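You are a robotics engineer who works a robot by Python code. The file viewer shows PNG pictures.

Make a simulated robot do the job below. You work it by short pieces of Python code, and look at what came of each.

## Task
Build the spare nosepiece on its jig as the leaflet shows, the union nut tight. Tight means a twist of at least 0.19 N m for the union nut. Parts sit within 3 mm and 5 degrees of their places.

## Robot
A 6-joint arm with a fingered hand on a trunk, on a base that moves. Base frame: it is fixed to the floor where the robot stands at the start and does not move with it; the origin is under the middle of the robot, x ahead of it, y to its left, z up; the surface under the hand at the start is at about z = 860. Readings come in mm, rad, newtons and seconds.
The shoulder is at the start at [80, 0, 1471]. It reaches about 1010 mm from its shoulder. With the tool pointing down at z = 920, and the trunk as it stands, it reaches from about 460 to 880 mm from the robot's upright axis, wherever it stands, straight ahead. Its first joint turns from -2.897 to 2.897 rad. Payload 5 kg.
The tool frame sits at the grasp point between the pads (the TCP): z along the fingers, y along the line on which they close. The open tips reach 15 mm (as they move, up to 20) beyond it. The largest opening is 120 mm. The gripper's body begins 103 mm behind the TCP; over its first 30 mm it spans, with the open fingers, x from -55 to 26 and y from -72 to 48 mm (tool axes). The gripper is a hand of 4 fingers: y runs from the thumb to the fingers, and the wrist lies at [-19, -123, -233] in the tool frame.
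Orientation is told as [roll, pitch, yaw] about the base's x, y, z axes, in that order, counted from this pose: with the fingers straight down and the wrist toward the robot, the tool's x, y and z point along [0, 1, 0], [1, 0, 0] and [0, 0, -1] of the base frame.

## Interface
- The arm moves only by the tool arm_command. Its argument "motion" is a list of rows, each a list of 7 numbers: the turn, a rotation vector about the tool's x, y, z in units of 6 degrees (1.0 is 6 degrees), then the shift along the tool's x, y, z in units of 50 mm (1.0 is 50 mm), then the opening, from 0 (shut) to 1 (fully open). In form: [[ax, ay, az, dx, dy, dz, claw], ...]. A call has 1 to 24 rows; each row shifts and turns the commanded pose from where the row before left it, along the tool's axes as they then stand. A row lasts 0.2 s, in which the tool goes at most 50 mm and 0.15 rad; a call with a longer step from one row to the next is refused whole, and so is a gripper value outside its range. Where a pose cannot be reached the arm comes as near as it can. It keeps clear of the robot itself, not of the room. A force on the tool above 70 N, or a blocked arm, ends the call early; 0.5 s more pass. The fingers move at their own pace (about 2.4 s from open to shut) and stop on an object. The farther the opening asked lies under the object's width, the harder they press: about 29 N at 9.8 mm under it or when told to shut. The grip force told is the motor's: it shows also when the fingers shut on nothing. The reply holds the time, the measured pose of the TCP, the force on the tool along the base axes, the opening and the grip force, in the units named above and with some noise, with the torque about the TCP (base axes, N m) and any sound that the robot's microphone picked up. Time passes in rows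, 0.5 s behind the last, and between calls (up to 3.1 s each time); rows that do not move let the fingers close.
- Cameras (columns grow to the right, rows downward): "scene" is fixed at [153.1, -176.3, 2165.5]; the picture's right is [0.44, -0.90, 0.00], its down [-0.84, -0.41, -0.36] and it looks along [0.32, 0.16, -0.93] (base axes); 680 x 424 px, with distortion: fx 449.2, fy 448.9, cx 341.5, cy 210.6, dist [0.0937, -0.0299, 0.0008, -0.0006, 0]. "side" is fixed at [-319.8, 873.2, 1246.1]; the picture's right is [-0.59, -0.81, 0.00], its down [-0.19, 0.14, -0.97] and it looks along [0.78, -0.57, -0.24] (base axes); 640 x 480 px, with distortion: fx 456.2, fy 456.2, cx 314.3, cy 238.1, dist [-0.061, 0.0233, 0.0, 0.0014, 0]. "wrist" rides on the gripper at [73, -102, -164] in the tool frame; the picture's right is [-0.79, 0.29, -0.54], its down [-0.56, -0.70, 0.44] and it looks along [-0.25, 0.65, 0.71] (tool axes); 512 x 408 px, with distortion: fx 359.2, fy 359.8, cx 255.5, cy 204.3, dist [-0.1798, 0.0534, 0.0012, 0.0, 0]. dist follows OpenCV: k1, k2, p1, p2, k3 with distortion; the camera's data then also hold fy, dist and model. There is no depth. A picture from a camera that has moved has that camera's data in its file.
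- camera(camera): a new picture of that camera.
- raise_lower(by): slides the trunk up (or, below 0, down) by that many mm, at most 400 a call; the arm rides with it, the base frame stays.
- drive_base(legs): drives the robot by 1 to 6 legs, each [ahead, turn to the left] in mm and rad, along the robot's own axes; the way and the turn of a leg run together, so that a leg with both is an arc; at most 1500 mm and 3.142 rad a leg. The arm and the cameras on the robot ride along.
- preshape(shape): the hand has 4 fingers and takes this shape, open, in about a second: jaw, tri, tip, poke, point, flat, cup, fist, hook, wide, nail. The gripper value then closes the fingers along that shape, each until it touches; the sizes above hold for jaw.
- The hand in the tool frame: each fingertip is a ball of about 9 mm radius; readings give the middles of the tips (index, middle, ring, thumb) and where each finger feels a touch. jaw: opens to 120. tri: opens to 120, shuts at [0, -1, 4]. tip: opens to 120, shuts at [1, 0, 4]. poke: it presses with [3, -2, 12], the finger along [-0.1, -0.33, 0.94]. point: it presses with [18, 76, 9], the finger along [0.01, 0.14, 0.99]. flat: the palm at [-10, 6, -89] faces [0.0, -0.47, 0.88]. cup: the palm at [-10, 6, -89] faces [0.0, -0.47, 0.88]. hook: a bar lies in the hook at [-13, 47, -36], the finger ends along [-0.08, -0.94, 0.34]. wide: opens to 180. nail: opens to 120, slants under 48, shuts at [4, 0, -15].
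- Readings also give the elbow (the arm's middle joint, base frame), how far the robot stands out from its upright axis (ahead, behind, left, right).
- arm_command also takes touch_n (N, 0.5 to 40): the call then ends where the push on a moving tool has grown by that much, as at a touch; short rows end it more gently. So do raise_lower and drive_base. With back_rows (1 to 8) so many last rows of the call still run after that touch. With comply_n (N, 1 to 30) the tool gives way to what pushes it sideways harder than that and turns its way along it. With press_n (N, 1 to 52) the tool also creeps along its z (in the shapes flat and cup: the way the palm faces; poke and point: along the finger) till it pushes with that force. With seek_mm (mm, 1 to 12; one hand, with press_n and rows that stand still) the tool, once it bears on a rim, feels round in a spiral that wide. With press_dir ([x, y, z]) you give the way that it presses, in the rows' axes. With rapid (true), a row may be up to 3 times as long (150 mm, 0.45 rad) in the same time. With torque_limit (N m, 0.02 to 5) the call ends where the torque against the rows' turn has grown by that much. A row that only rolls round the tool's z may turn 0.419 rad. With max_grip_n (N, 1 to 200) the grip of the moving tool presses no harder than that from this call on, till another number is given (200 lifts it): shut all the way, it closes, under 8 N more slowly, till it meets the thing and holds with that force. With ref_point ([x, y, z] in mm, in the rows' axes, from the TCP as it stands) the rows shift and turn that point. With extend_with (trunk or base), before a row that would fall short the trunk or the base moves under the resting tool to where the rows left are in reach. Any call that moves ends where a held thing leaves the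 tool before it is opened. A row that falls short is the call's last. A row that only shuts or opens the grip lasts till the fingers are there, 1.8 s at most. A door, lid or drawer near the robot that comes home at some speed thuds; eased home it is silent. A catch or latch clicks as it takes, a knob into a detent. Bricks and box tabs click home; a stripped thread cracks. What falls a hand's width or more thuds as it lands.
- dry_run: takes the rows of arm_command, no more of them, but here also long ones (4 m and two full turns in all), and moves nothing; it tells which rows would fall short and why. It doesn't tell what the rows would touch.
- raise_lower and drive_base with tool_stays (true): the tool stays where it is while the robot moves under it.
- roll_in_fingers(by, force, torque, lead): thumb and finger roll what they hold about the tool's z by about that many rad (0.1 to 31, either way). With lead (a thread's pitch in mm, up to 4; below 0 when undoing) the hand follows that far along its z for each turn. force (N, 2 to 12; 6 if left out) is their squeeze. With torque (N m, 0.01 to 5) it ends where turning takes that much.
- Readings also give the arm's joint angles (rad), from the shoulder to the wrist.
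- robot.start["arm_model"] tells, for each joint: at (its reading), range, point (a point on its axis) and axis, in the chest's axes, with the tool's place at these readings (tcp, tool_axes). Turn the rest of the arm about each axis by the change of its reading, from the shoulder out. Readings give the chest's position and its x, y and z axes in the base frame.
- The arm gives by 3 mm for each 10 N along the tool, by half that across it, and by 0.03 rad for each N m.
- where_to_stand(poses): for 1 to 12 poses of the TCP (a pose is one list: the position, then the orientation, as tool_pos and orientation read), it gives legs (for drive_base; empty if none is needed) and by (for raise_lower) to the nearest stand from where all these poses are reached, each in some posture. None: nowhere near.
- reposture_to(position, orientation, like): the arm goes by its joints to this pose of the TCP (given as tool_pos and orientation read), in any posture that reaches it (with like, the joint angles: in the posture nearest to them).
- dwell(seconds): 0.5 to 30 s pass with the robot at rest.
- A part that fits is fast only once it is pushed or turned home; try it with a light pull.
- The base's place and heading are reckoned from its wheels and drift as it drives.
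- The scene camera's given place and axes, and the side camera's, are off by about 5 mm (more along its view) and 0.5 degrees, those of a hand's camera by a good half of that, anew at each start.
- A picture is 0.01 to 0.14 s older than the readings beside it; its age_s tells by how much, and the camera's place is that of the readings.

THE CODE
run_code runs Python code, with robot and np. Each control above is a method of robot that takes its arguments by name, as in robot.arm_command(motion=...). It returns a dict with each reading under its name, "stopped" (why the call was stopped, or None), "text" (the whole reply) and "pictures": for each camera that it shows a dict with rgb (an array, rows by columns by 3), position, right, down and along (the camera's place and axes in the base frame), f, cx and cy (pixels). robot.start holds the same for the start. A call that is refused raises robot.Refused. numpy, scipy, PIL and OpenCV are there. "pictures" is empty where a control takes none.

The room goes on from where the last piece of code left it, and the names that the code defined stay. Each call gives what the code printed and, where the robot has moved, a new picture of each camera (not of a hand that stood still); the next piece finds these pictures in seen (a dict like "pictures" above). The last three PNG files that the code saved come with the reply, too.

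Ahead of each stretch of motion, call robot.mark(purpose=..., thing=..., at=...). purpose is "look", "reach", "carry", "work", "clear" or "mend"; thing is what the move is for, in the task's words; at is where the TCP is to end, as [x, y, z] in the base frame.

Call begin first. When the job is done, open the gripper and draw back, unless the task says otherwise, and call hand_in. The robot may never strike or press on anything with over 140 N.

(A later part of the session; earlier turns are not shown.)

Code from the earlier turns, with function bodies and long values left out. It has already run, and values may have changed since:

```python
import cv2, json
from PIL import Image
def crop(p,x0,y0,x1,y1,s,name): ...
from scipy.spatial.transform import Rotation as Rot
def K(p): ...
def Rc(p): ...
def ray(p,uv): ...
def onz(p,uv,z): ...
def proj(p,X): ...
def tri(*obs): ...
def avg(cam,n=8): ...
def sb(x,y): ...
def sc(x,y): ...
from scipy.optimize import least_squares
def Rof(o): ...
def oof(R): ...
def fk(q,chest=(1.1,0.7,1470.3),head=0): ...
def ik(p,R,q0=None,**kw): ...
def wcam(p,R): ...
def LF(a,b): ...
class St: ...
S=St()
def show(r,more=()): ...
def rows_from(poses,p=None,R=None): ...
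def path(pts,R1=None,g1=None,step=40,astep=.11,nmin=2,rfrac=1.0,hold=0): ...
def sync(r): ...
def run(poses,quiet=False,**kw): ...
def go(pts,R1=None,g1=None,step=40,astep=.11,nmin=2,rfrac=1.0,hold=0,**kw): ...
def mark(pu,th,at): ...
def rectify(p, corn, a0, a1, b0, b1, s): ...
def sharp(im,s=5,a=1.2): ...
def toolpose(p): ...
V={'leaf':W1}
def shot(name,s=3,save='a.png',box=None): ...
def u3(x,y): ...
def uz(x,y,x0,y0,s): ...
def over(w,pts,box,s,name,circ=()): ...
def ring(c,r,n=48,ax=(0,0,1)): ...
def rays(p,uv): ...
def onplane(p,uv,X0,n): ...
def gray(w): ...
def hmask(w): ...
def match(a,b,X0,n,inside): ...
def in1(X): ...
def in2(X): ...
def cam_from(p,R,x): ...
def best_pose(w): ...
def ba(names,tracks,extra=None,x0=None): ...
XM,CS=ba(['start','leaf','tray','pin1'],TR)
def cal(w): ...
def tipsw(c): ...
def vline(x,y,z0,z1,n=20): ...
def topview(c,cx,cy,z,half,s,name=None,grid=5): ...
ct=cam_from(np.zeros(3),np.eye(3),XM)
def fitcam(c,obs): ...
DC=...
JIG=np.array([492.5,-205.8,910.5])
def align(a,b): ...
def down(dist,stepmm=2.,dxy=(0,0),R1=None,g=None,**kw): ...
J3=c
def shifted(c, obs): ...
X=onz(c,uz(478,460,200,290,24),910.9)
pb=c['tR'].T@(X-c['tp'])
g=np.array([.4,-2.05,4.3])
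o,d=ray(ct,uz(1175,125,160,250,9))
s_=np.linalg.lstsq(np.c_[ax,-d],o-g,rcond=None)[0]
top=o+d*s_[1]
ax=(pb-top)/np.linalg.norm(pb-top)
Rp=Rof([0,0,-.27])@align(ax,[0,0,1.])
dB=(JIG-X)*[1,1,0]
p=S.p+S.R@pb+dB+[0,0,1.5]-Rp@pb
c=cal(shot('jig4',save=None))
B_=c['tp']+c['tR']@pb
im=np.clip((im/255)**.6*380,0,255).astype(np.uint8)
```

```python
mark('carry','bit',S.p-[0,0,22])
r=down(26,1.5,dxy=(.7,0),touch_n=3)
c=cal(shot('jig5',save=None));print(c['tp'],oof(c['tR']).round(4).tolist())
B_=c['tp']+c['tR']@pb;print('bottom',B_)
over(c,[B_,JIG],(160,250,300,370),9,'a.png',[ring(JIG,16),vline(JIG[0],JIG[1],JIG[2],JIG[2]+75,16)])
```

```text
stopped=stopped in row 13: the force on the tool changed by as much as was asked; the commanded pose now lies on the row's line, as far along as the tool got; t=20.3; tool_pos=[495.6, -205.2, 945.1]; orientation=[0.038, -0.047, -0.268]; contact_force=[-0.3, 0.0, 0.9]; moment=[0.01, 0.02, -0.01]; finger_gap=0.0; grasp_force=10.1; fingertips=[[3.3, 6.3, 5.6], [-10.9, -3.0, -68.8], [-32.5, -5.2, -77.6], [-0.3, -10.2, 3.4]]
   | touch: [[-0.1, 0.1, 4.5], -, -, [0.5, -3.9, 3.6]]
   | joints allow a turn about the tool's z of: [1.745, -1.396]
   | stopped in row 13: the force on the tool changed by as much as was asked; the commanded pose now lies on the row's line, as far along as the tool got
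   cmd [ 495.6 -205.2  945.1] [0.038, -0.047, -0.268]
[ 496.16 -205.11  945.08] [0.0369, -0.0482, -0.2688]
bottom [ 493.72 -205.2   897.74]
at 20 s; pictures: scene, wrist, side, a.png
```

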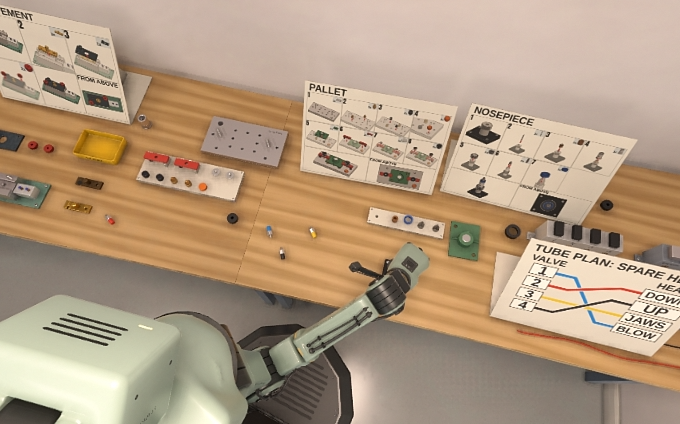

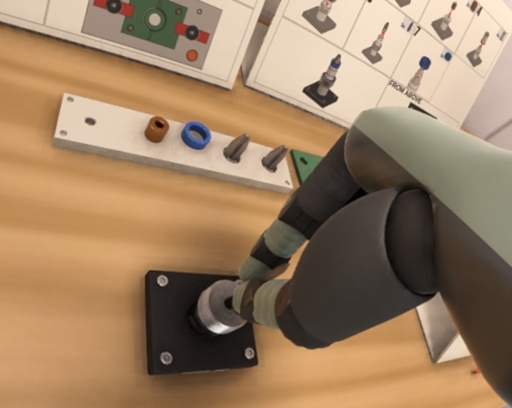

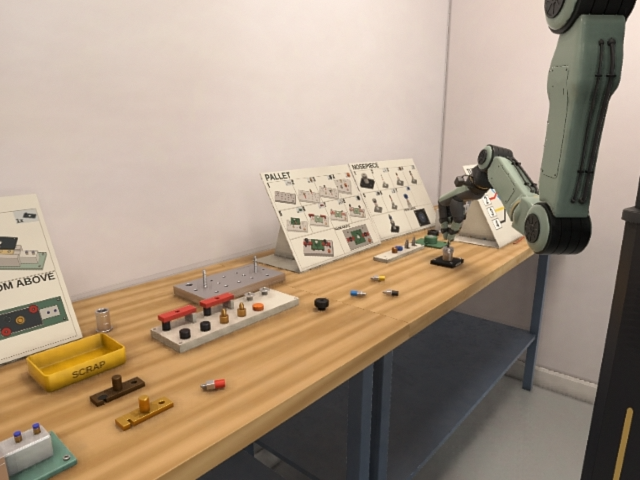

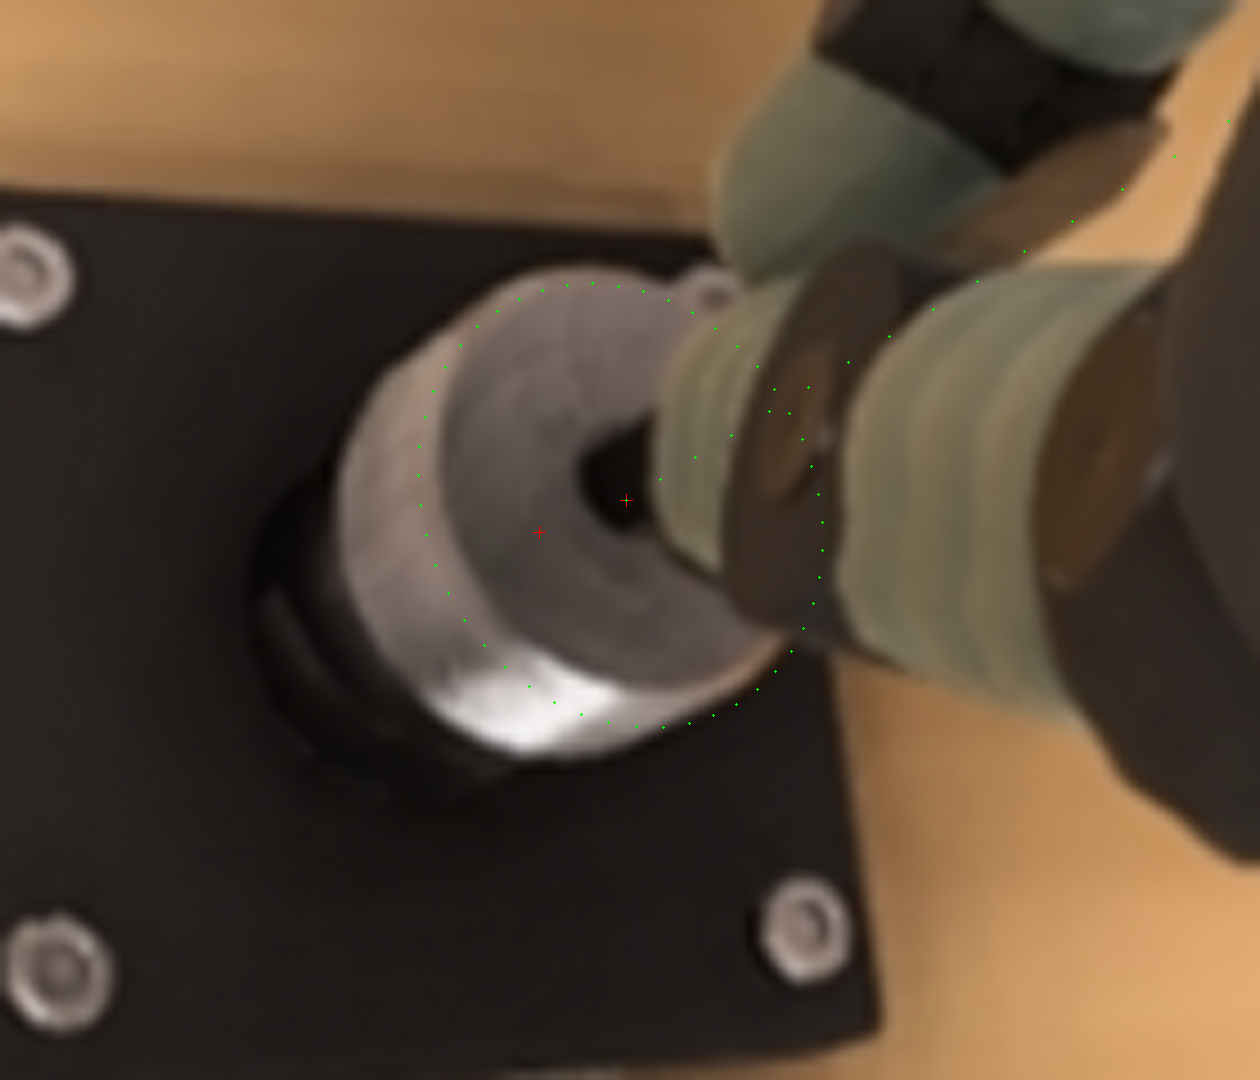

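```python
mark('work','bit',S.p-[0,0,3])
r=down(8,1,touch_n=8)
c=cal(shot('jig6',save=None));print(c['tp'],oof(c['tR']).round(4).tolist())
B_=c['tp']+c['tR']@pb;print('bottom',B_)
over(c,[B_,JIG],(160,250,300,370),9,'a.png',[ring(JIG,16),vline(JIG[0],JIG[1],JIG[2],JIG[2]+75,16)])
```

```text
stopped=None; t=22.3; tool_pos=[496.3, -202.5, 936.1]; orientation=[0.039, -0.045, -0.268]; contact_force=[-1.1, 6.2, 2.5]; moment=[0.01, 0.01, -0.07]; finger_gap=0.0; grasp_force=9.9; fingertips=[[3.5, 1.6, 4.4], [-10.9, -3.0, -68.8], [-32.5, -5.2, -77.6], [3.2, -9.3, 3.1]]
   | joints allow a turn about the tool's z of: [1.745, -1.396]
   cmd [ 495.6 -205.2  937.1] [0.038, -0.047, -0.268]
[ 497.53 -202.16  936.39] [0.0395, -0.0463, -0.2672]
bottom [ 495.03 -202.11  889.06]
at 22 s; pictures: scene, wrist, side, a.png
```

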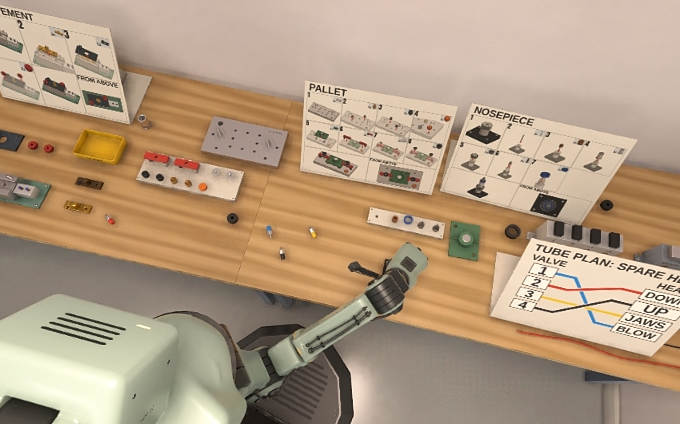

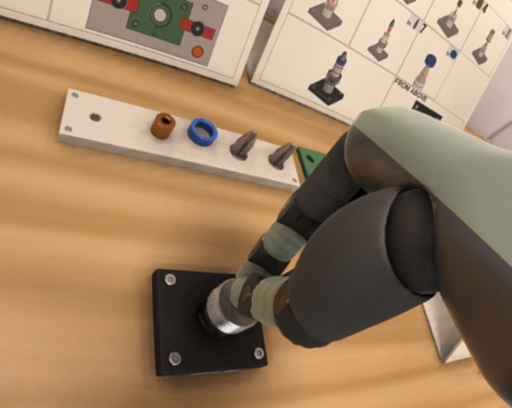

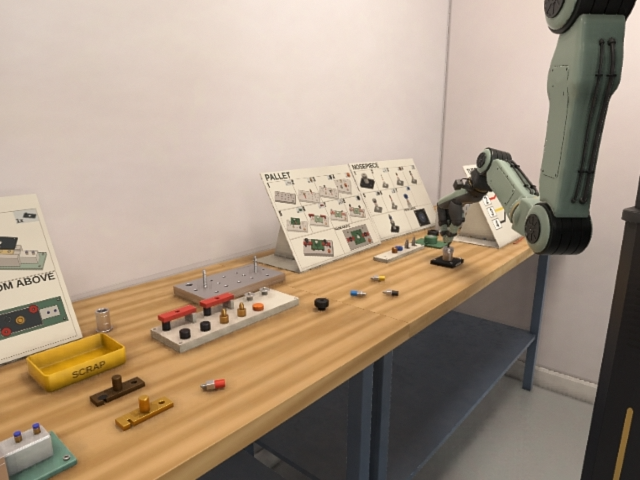

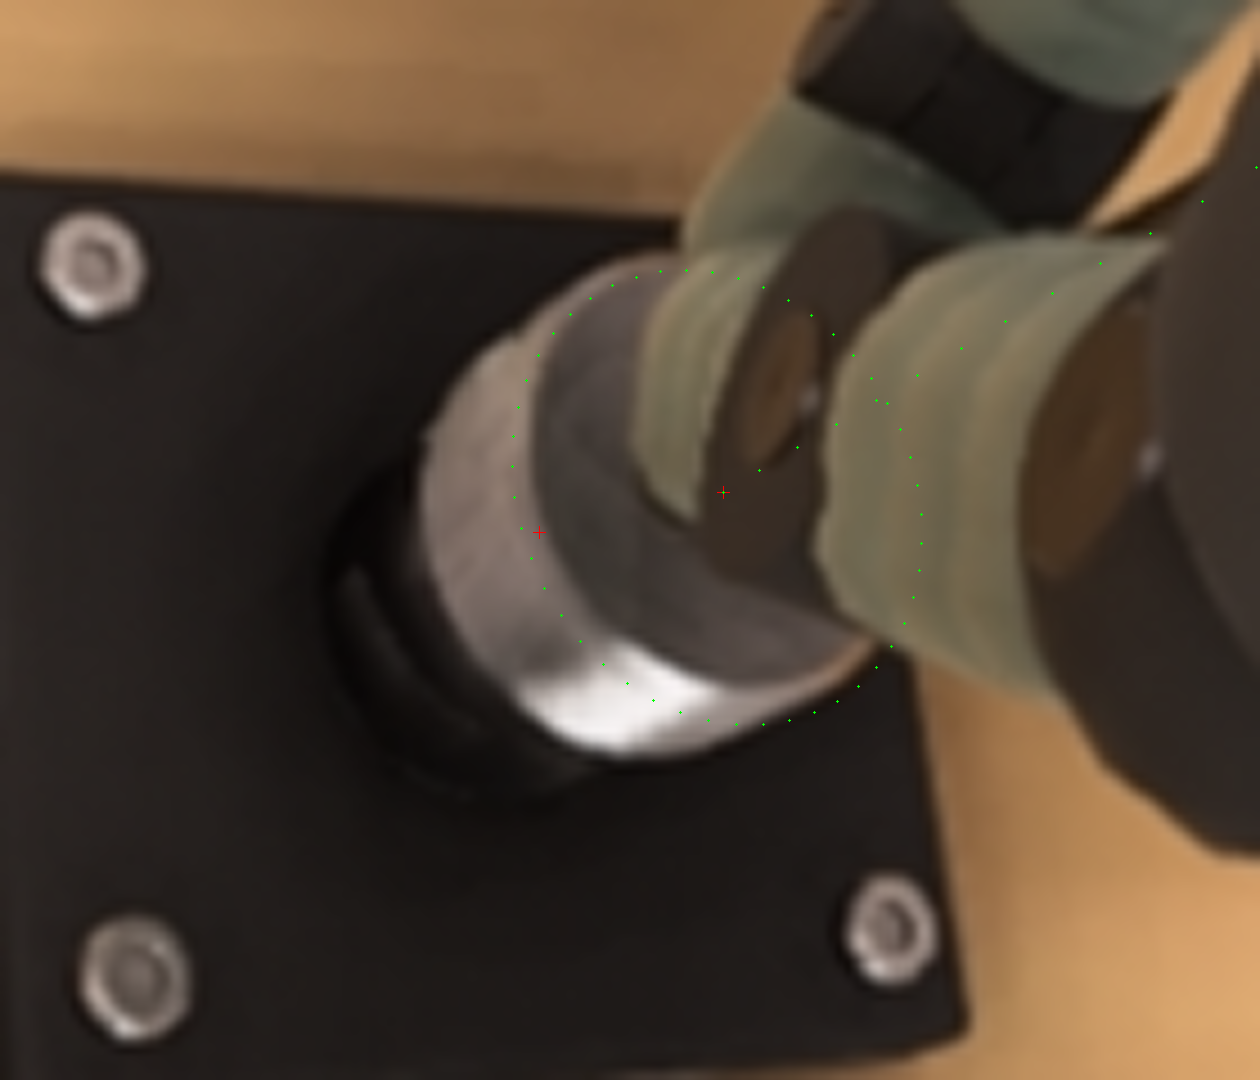

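```python
p0=S.p.copy();R_=S.R.copy();Rd=Rof([0,0,-.3])
mark('clear','bit',p0+[8,25,55])
run([(p0+[0,2,0],R_,34/120)],quiet=True)
go([p0+[2,8,25],p0+[8,22,58]],Rd,34/120,step=22,hold=1)
c=cal(shot('jig7'));print(c['tp'],oof(c['tR']).round(4).tolist())
over(c,[JIG],(160,250,330,400),8,'b.png',[ring(JIG,16),vline(JIG[0],JIG[1],JIG[2],JIG[2]+70,15)])
D=avg('side',16);DC['rgb']=D['rgb'];over(DC,[JIG],(425,205,470,275),14,'c.png',[vline(JIG[0]-5,JIG[1]-5,JIG[2],JIG[2]+75,16)])
```

```text
stopped=None; t=24.6; tool_pos=[501.8, -183.2, 994.3]; orientation=[0.005, 0.006, -0.302]; contact_force=[-0.5, -0.2, -0.6]; moment=[-0.01, 0.03, -0.03]; finger_gap=33.7; grasp_force=0.1; fingertips=[[1.7, 26.0, 4.8], [-11.4, -3.6, -55.0], [-33.3, -7.4, -66.3], [0.3, -28.8, 2.9]]
   | joints allow a turn about the tool's z of: [1.396, -1.222]
   cmd [ 503.6 -183.2  995.1] [0.0, 0.0, -0.3]
[ 500.6  -183.62  993.91] [0.0029, 0.0037, -0.3037]
at 25 s; pictures: scene, wrist, side, a.png, b.png, c.png
```

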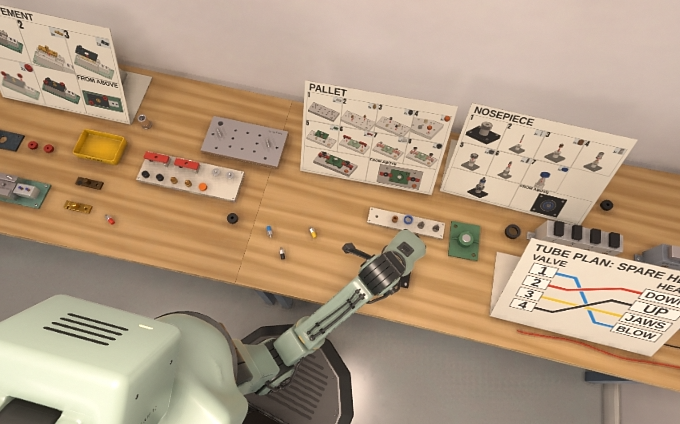

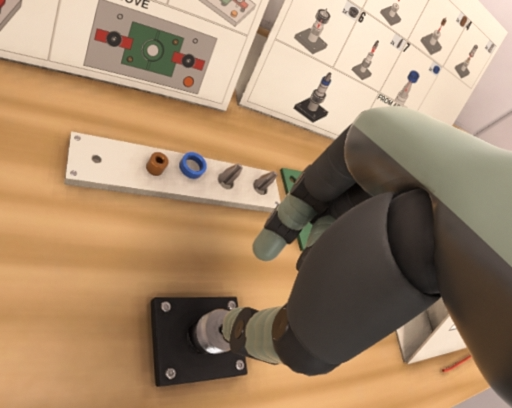

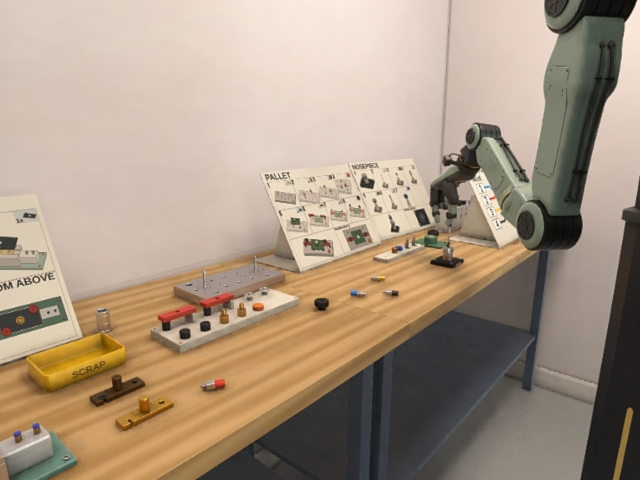

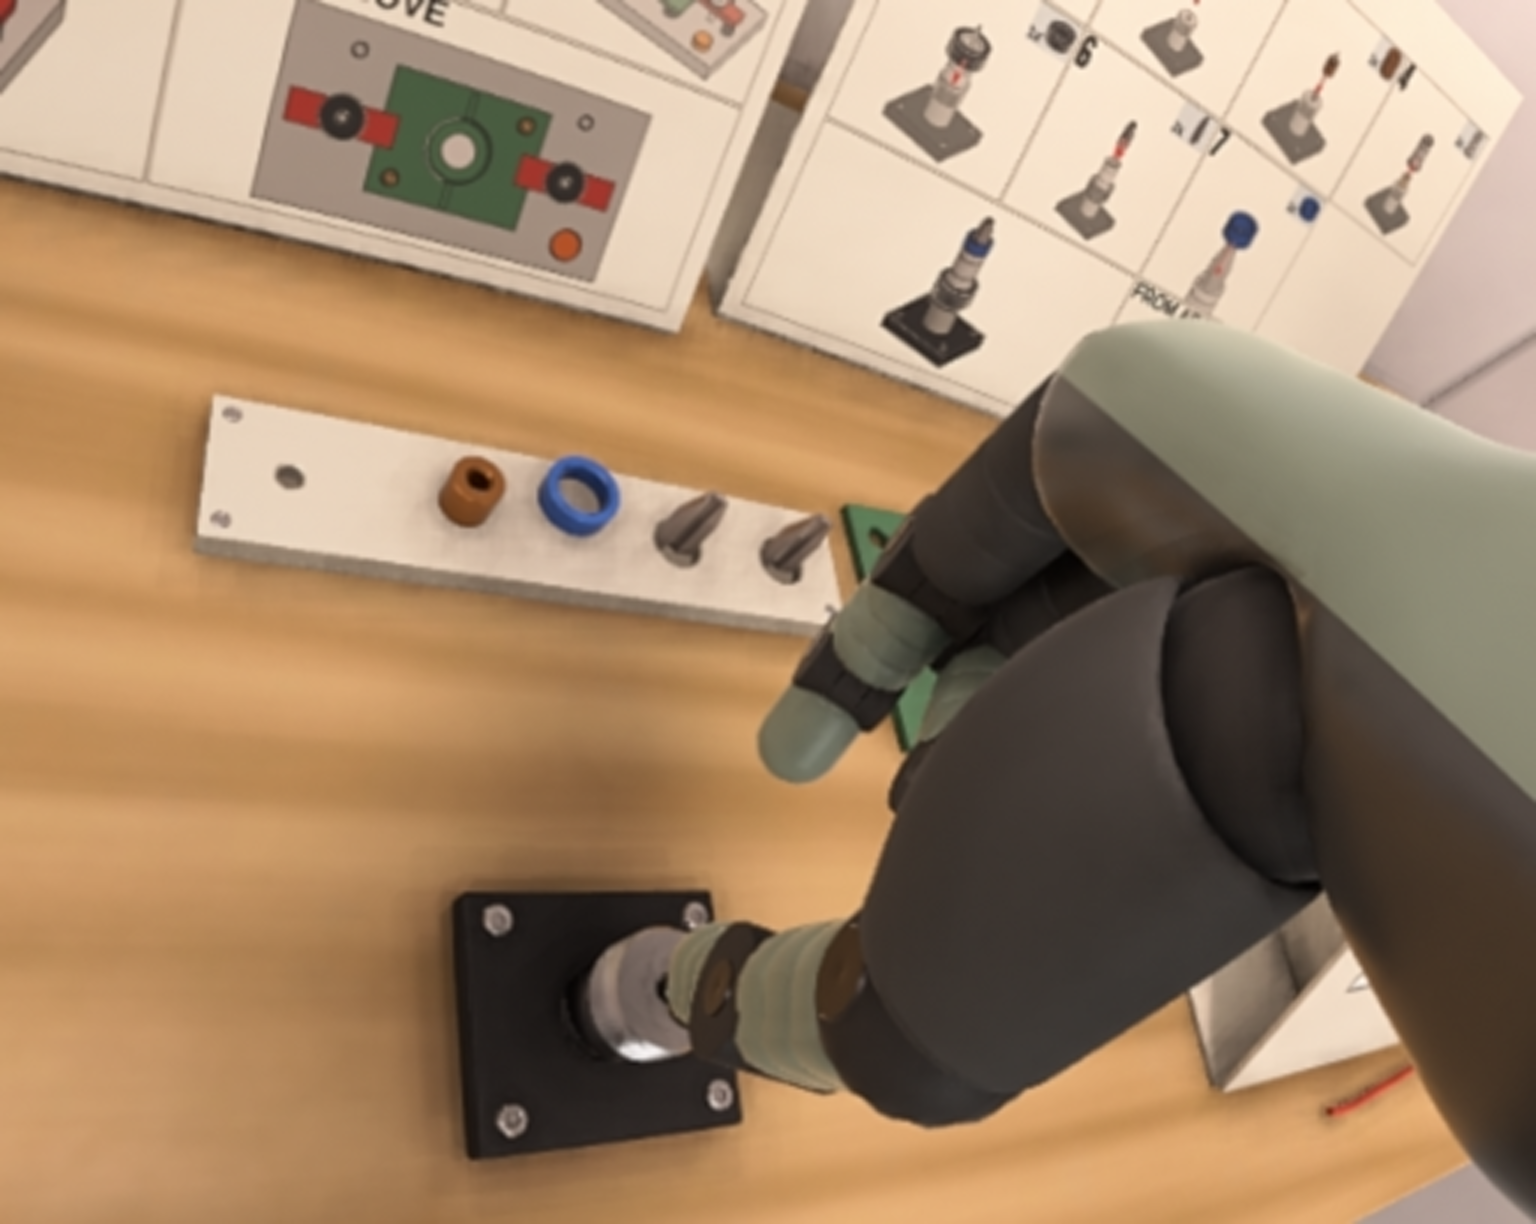

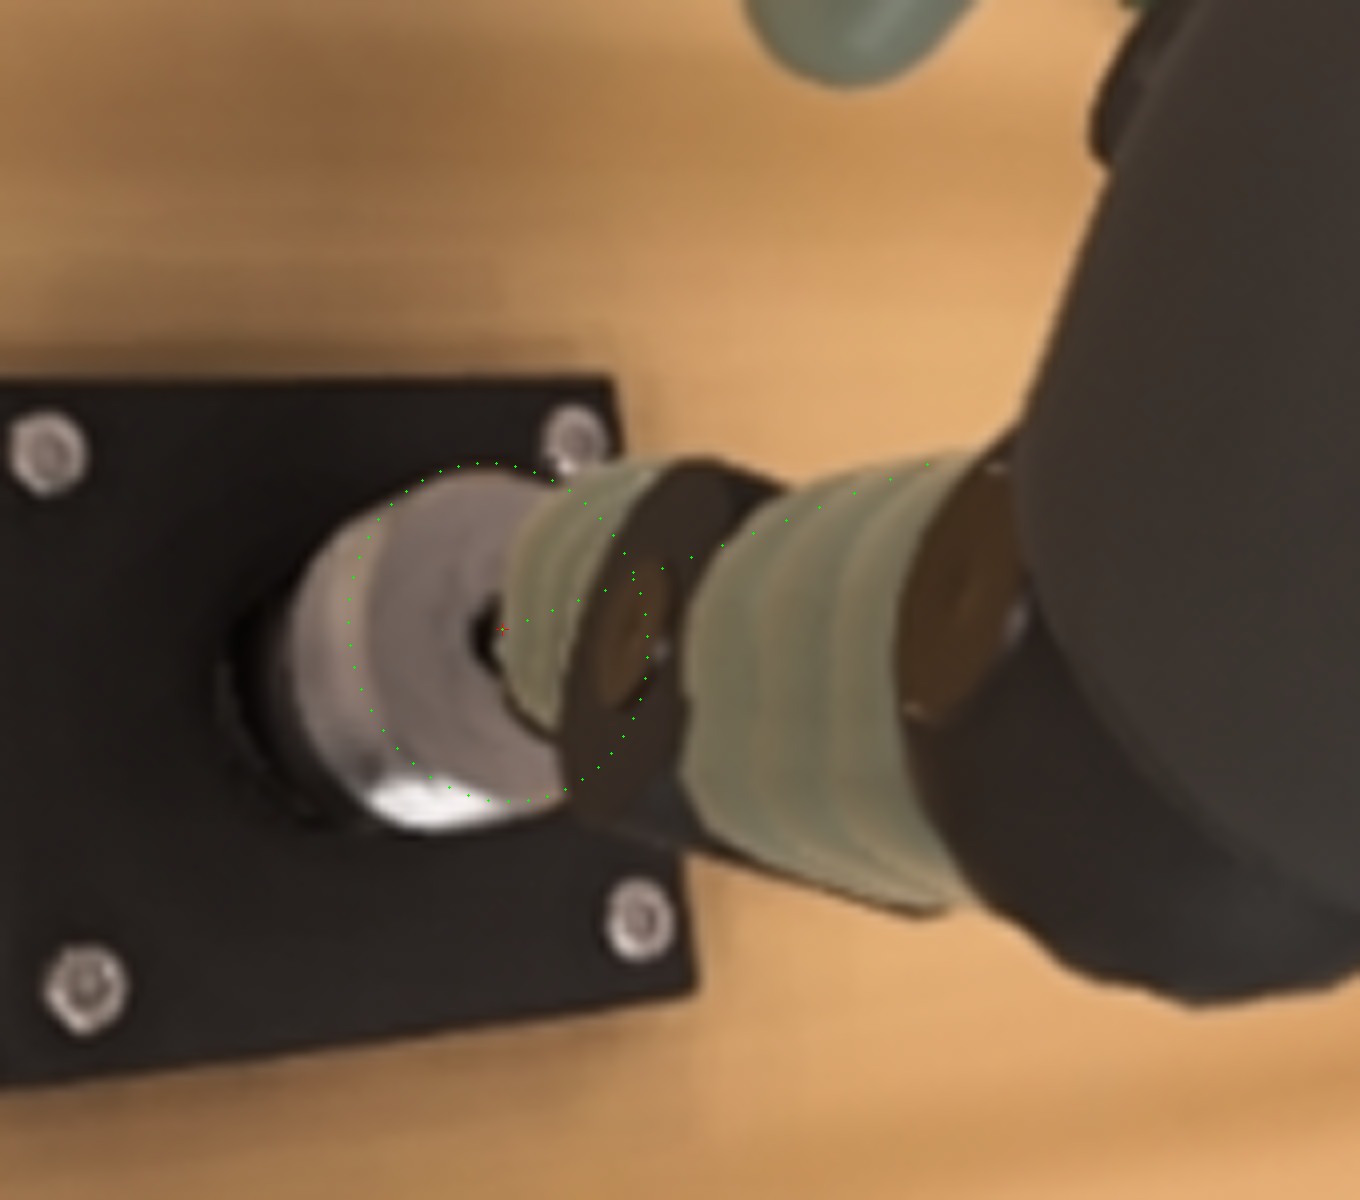

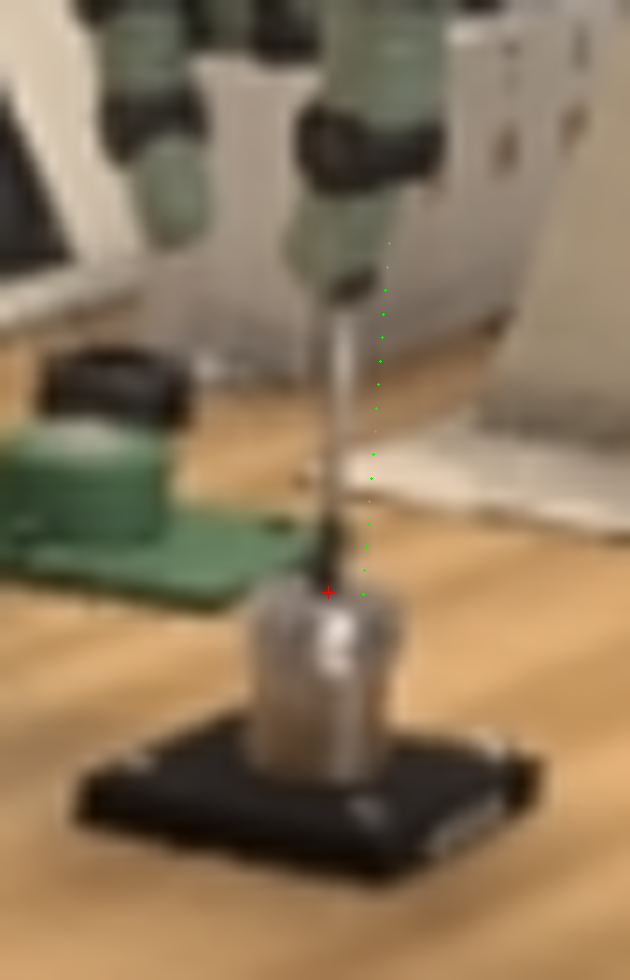

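```python
J7=c
ims=[]
for cc in (CS['tray'],CS['pin1'],J7):
    im=topview(cc,641,-136,888.6,14,18);im=np.clip((im/255.)**.7*300,0,255).astype(np.uint8);ims.append(im)
Image.fromarray(np.hstack(ims)).save('a.png')
ims=[]
for cc in (CS['tray'],CS['pin1'],J7):
    im=topview(cc,658.4,-172.4,882.3,20,12.5);im=np.clip((im/255.)**.7*300,0,255).astype(np.uint8);ims.append(im)
Image.fromarray(np.hstack(ims)).save('b.png')
crop(J7,205,150,290,205,16,'c.png')
```

```text
at 25 s; pictures: a.png, b.png, c.png
```

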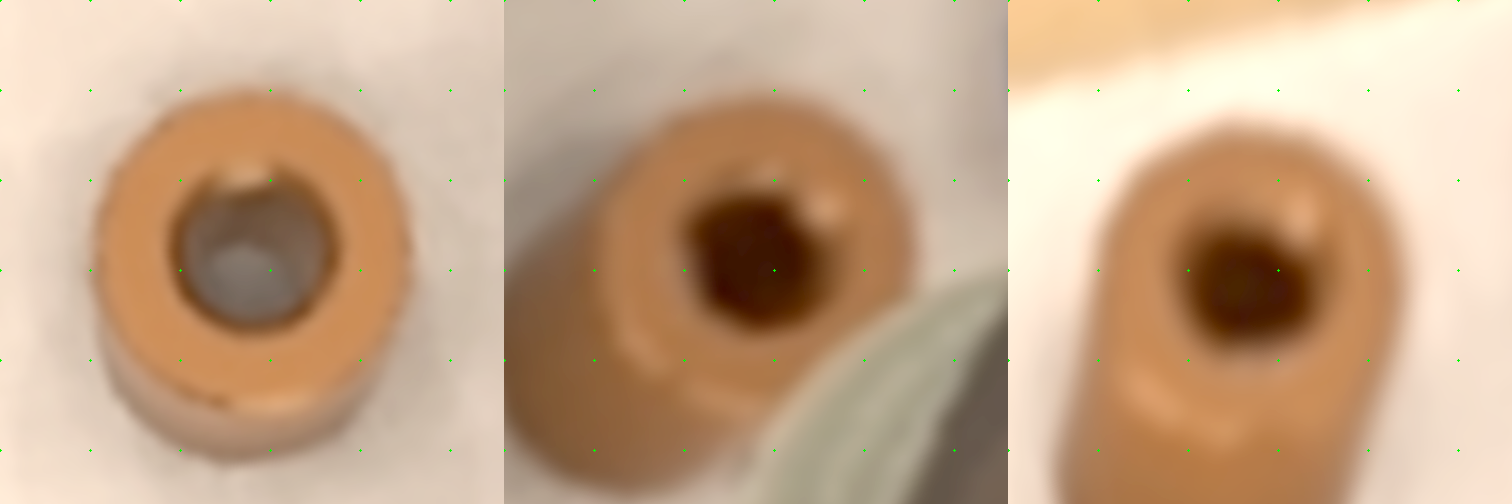

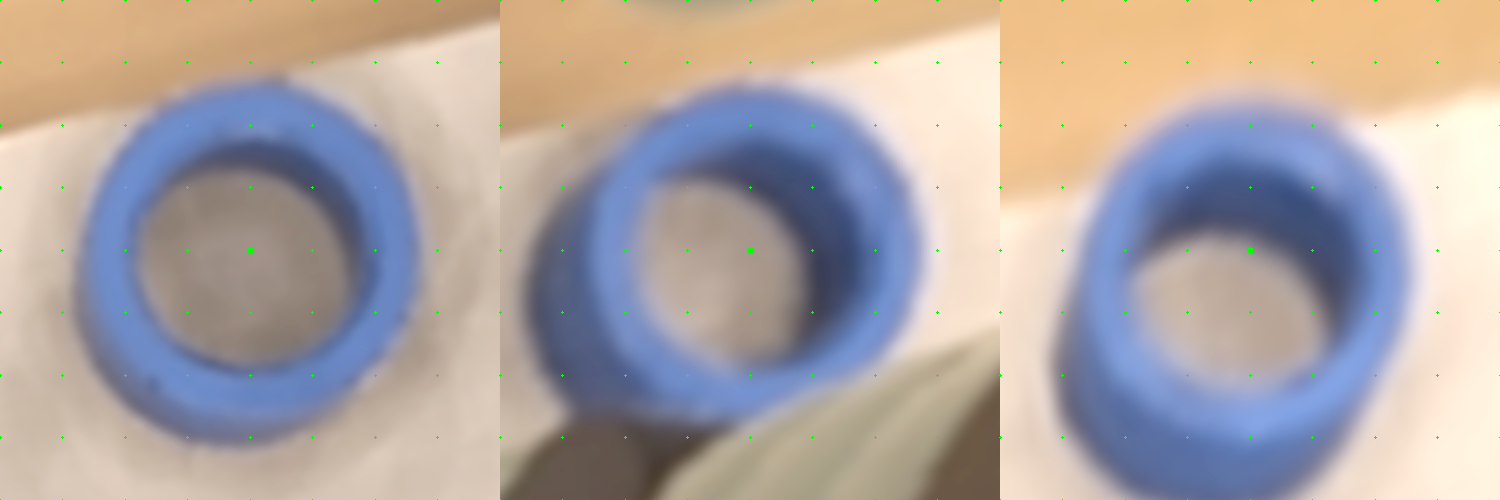

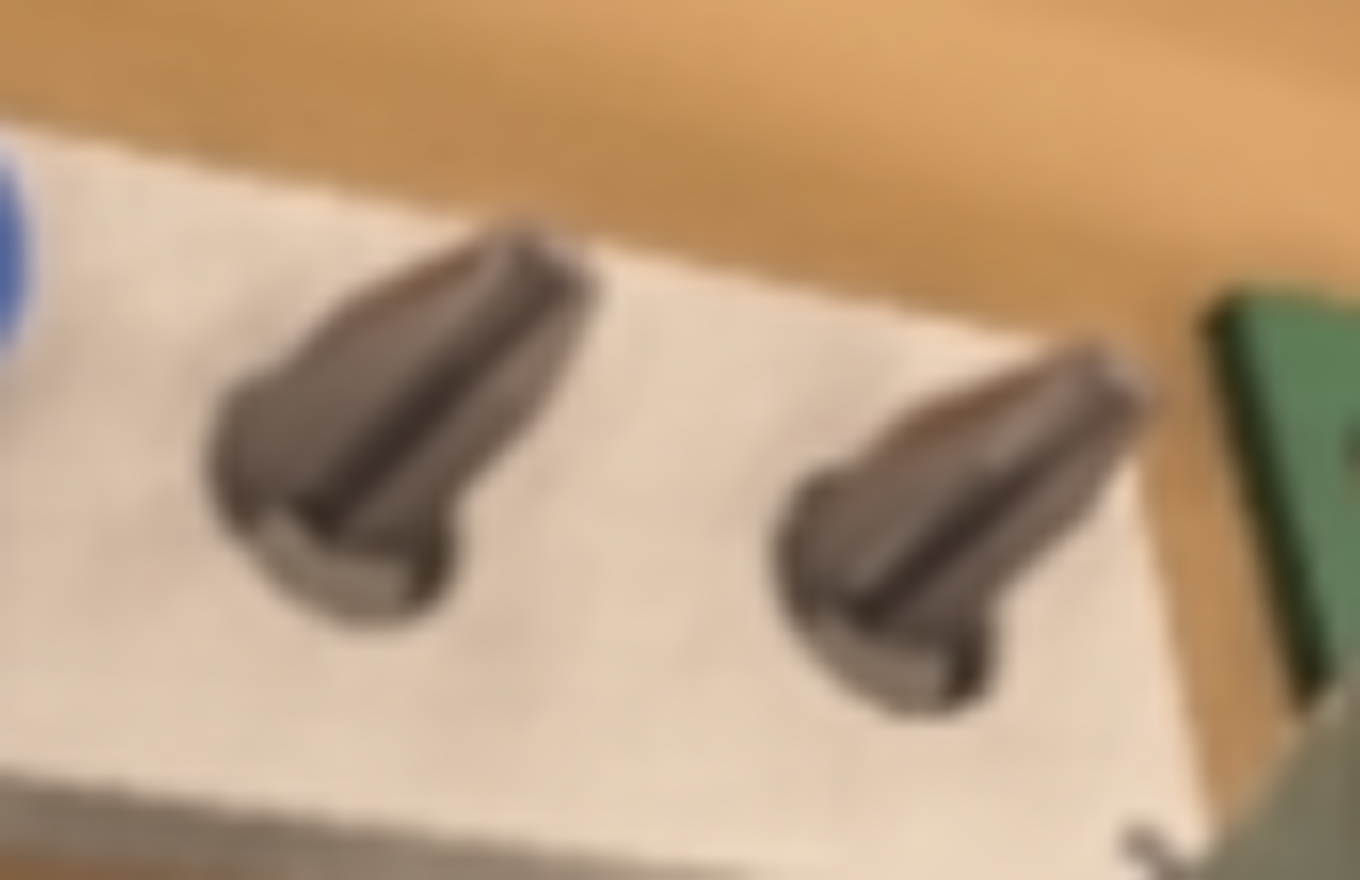

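```python
BU=np.array([641,-136,888.6])
p=np.array([641,-136,887.5])-Rd@[.8,-1,0]-[-1,0,.8];mark('reach','bush',p)
go([[560,-160,995],p+[0,0,70],p],Rd,32/120,step=32,hold=1)
c=cal(shot('bush1',save=None));print(c['tp'],oof(c['tR']).round(4).tolist())
over(c,tipsw(c)+[BU],(190,220,330,350),9,'a.png',[ring(BU,8.75)])
```

```text
stopped=None; t=26.8; tool_pos=[644.2, -137.3, 886.0]; orientation=[0.003, 0.002, -0.301]; contact_force=[1.0, 0.5, 3.2]; moment=[0.0, 0.0, 0.0]; finger_gap=32.3; grasp_force=0.0; fingertips=[[1.7, 26.0, 4.8], [-11.4, -3.6, -55.0], [-33.3, -7.4, -66.3], [-0.2, -26.8, 3.1]]
   | touch: [[-0.7, 28.1, 14.9], -, -, [5.4, -29.8, 14.7]]
   | joints allow a turn about the tool's z of: [2.269, -2.094]
   cmd [ 642.72 -137.06  886.7 ] [0.0, 0.0, -0.3]
[ 642.43 -137.45  886.71] [0.0032, -0.0004, -0.3021]
at 27 s; pictures: scene, wrist, side, a.png
```

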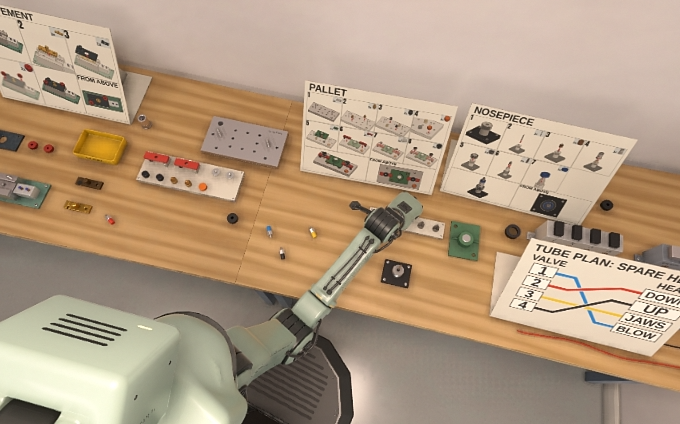

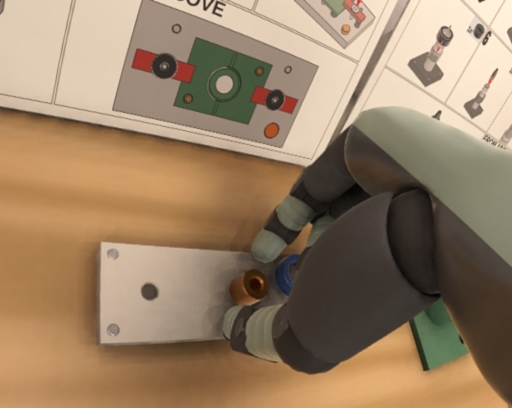

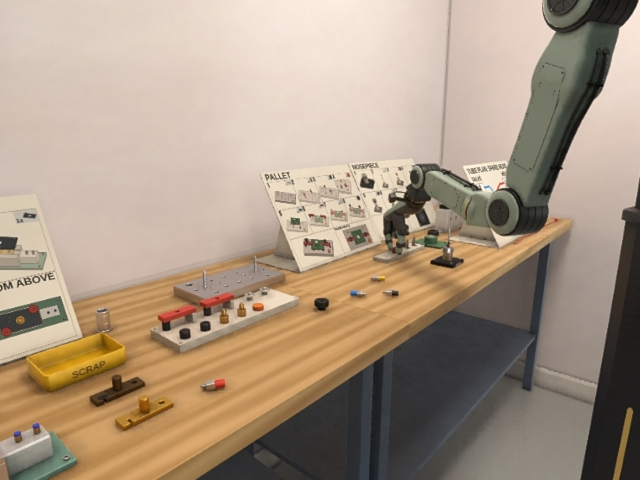

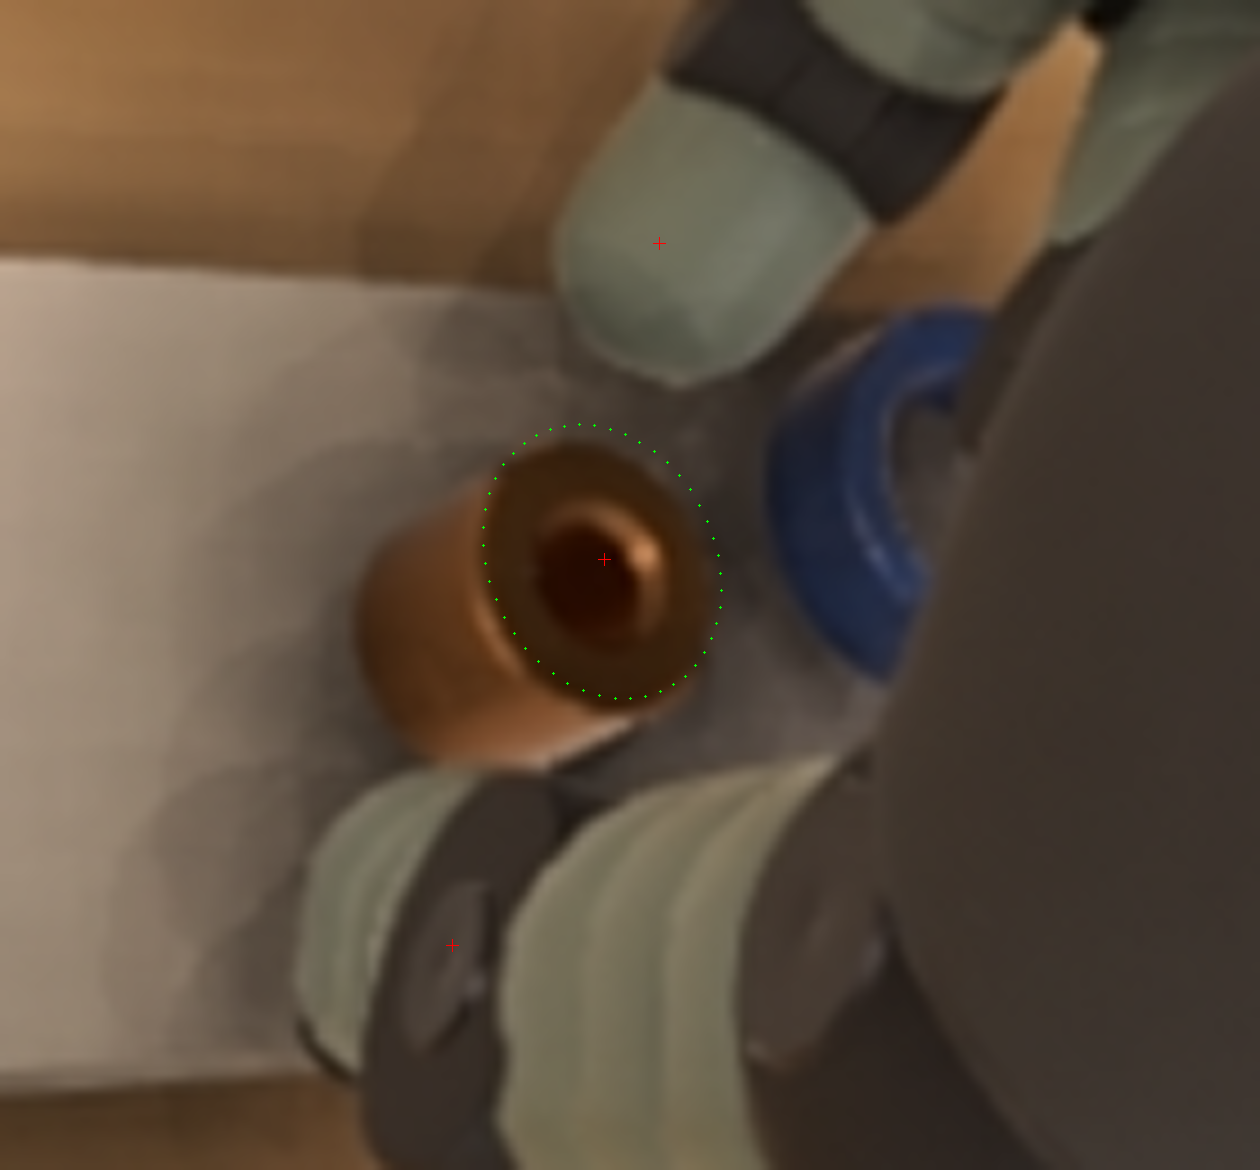

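```python
X=onz(c,uz(597,574,190,220,9),888.6);t=c['tR'].T@(X-c['tp']);print(X,t)
d=S.R@np.array([t[0]-.8,t[1]+.8,0])+[0,0,2.2];print(d)
p=S.p+d;mark('reach','bush',p)
r=run([(p,S.R,32/120),(p,S.R,20/120),(p,S.R,0),(p,S.R,0),(p,S.R,0)],max_grip_n=9)
c=cal(shot('bush2',save=None));print(c['tp'],oof(c['tR']).round(4).tolist())
over(c,tipsw(c)+[BU],(190,220,330,350),9,'a.png',[ring(BU,8.75)])
```

```text
[ 639.92 -135.51  888.6 ] [ 1.12 -2.98 -1.89]
[-1.99  0.94  2.2 ]
stopped=None; t=29.0; tool_pos=[641.2, -137.2, 886.3]; orientation=[0.003, 0.002, -0.301]; contact_force=[1.0, 1.0, 1.0]; moment=[0.0, 0.01, 0.01]; finger_gap=14.3; grasp_force=3.8; fingertips=[[2.4, 15.3, 5.5], [-11.0, -3.9, -65.1], [-33.0, -6.5, -73.8], [-0.5, -18.7, 3.5]]
   | mean force: [0.03, 0.05, 0.76]
   | touch: [[1.9, 9.2, 5.9], -, -, [1.8, -10.1, 3.0]]
   | joints allow a turn about the tool's z of: [2.269, -2.094]
   cmd [ 640.73 -136.11  888.9 ] [0.0, 0.0, -0.3]
[ 641.73 -137.29  886.61] [0.0025, -0.0009, -0.3034]
at 29 s; pictures: scene, wrist, side, a.png
```

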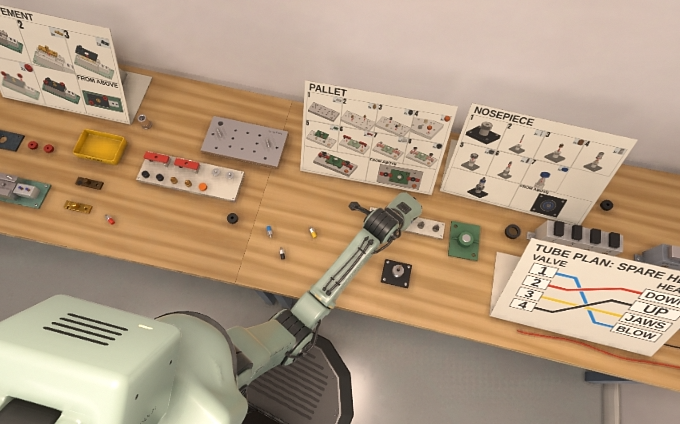

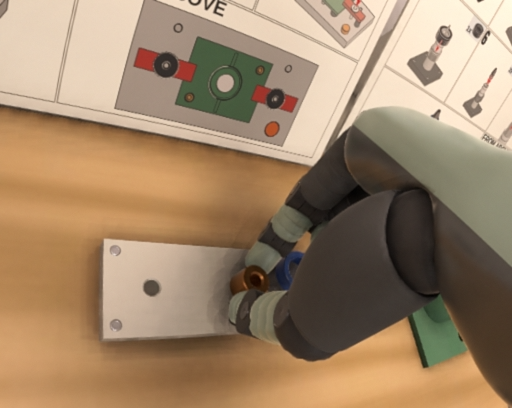

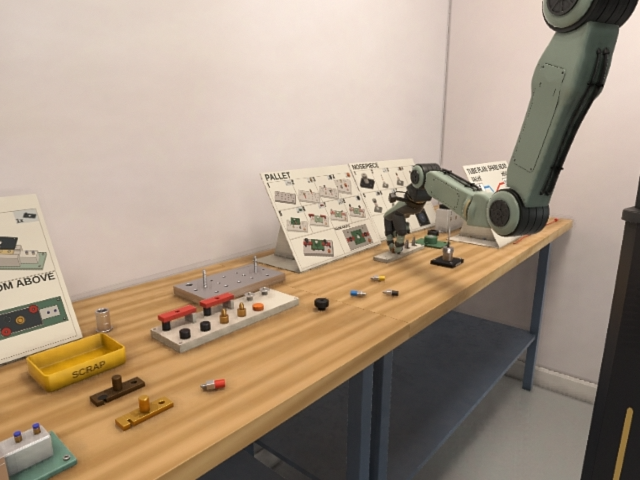

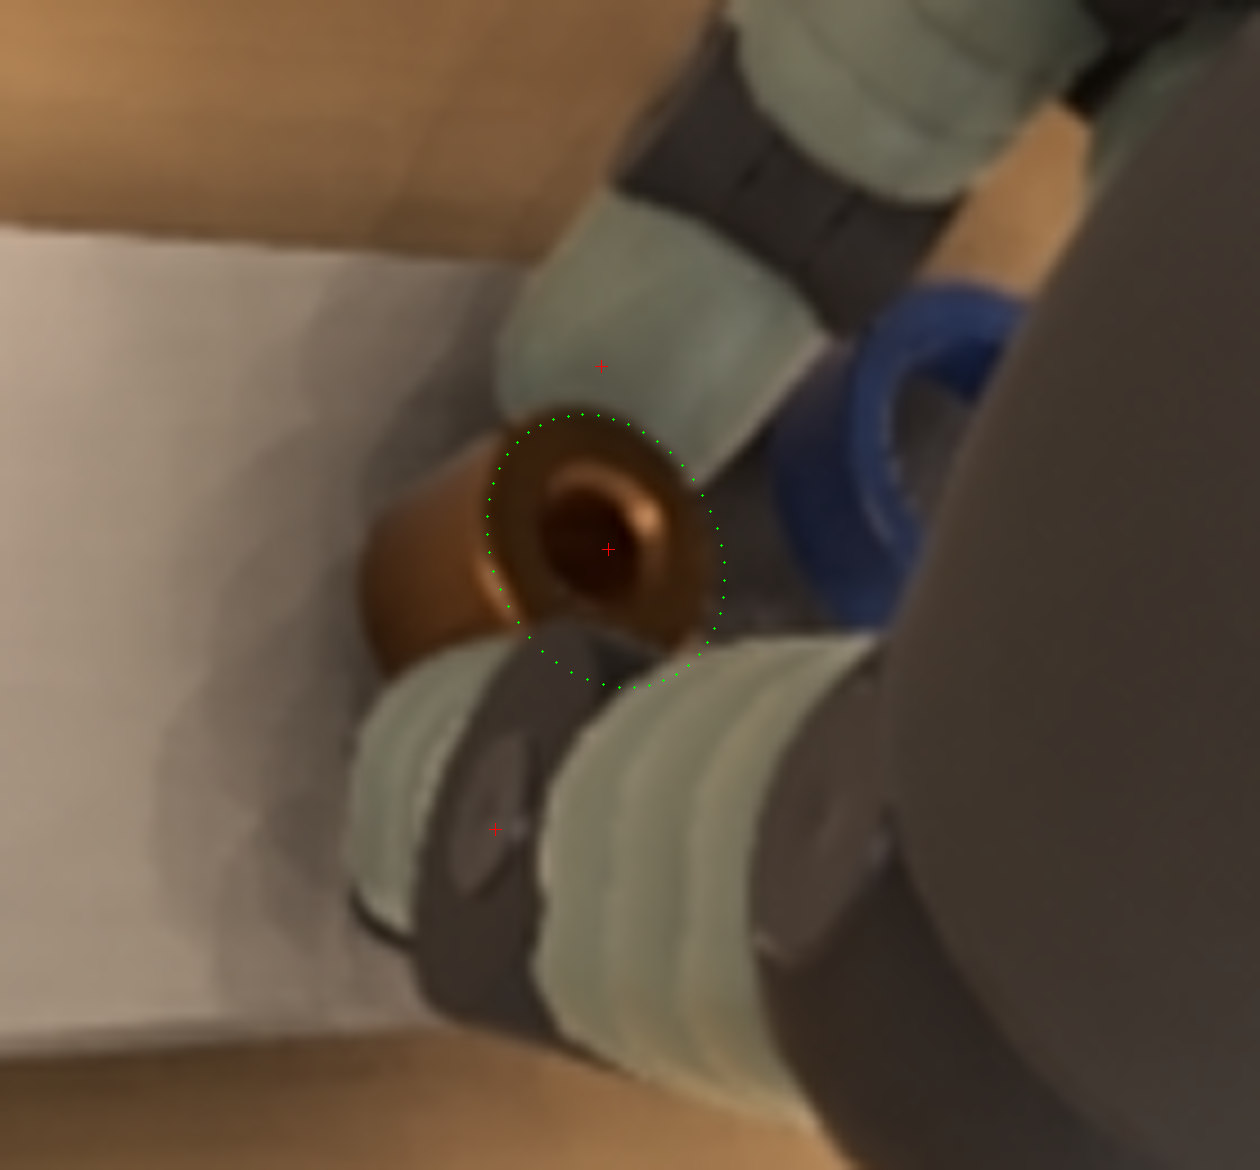

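```python
X=onz(c,uz(601,537,190,220,9),888.6);tb=c['tR'].T@(X-c['tp']);print(tb)
def lift_then(h,pts,R1=None,g1=None,step=32,lstep=8,hold=1,**kw):
    p0=S.p.copy();ps_=[(p0+[0,0,z],S.R,S.g) for z in np.cumsum(np.linspace(lstep*.4,lstep*1.6,max(2,int(round(h/lstep)))))]
    S.p=ps_[-1][0].copy();ps_+=path(pts,R1,g1,step=step,hold=hold,**kw);S.p=p0
    return ps_
JIG=np.array([492.8,-205.9,910.5])
p=np.array([JIG[0],JIG[1],1000])-Rd@[tb[0],tb[1],0]+[1,0,0];mark('carry','bush',[p[0],p[1],926])
run(lift_then(16,[S.p+[0,0,110],p+[40,20,6],p]))
c=cal(shot('bush3',save=None));print(c['tp'],oof(c['tR']).round(4).tolist())
T=lambda c,v:c['tp']+c['tR']@np.array(v,float)
over(c,[JIG,T(c,tb)],(160,240,300,380),9,'a.png',[ring(JIG,16),vline(JIG[0],JIG[1],JIG[2],JIG[2]+65,14),ring(T(c,tb),8.75),ring(T(c,tb+[0,0,17]),8.75)])
D=avg('side',16);DC['rgb']=D['rgb'];over(DC,[JIG],(425,205,470,275),14,'c.png',[vline(JIG[0]-5,JIG[1]-5,JIG[2],JIG[2]+75,16)])
```

```text
[ 1.73 -0.62 -1.99]
stopped=None; t=31.9; tool_pos=[495.5, -207.9, 999.7]; orientation=[0.003, 0.002, -0.301]; contact_force=[0.2, -0.6, 0.2]; moment=[0.01, -0.01, -0.01]; finger_gap=15.5; grasp_force=3.9; fingertips=[[2.4, 15.3, 5.5], [-10.8, -3.9, -67.1], [-32.8, -6.0, -74.7], [0.3, -16.6, 2.6]]
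   | touch: [[2.0, 8.2, 4.8], -, -, [1.8, -9.0, 2.7]]
   | joints allow a turn about the tool's z of: [1.396, -1.047]
   cmd [ 493.88 -207.73 1000.  ] [0.0, 0.0, -0.3]
[ 495.85 -209.27  999.11] [0.0013, -0.002, -0.3025]
at 32 s; pictures: scene, wrist, side, a.png, c.png
```

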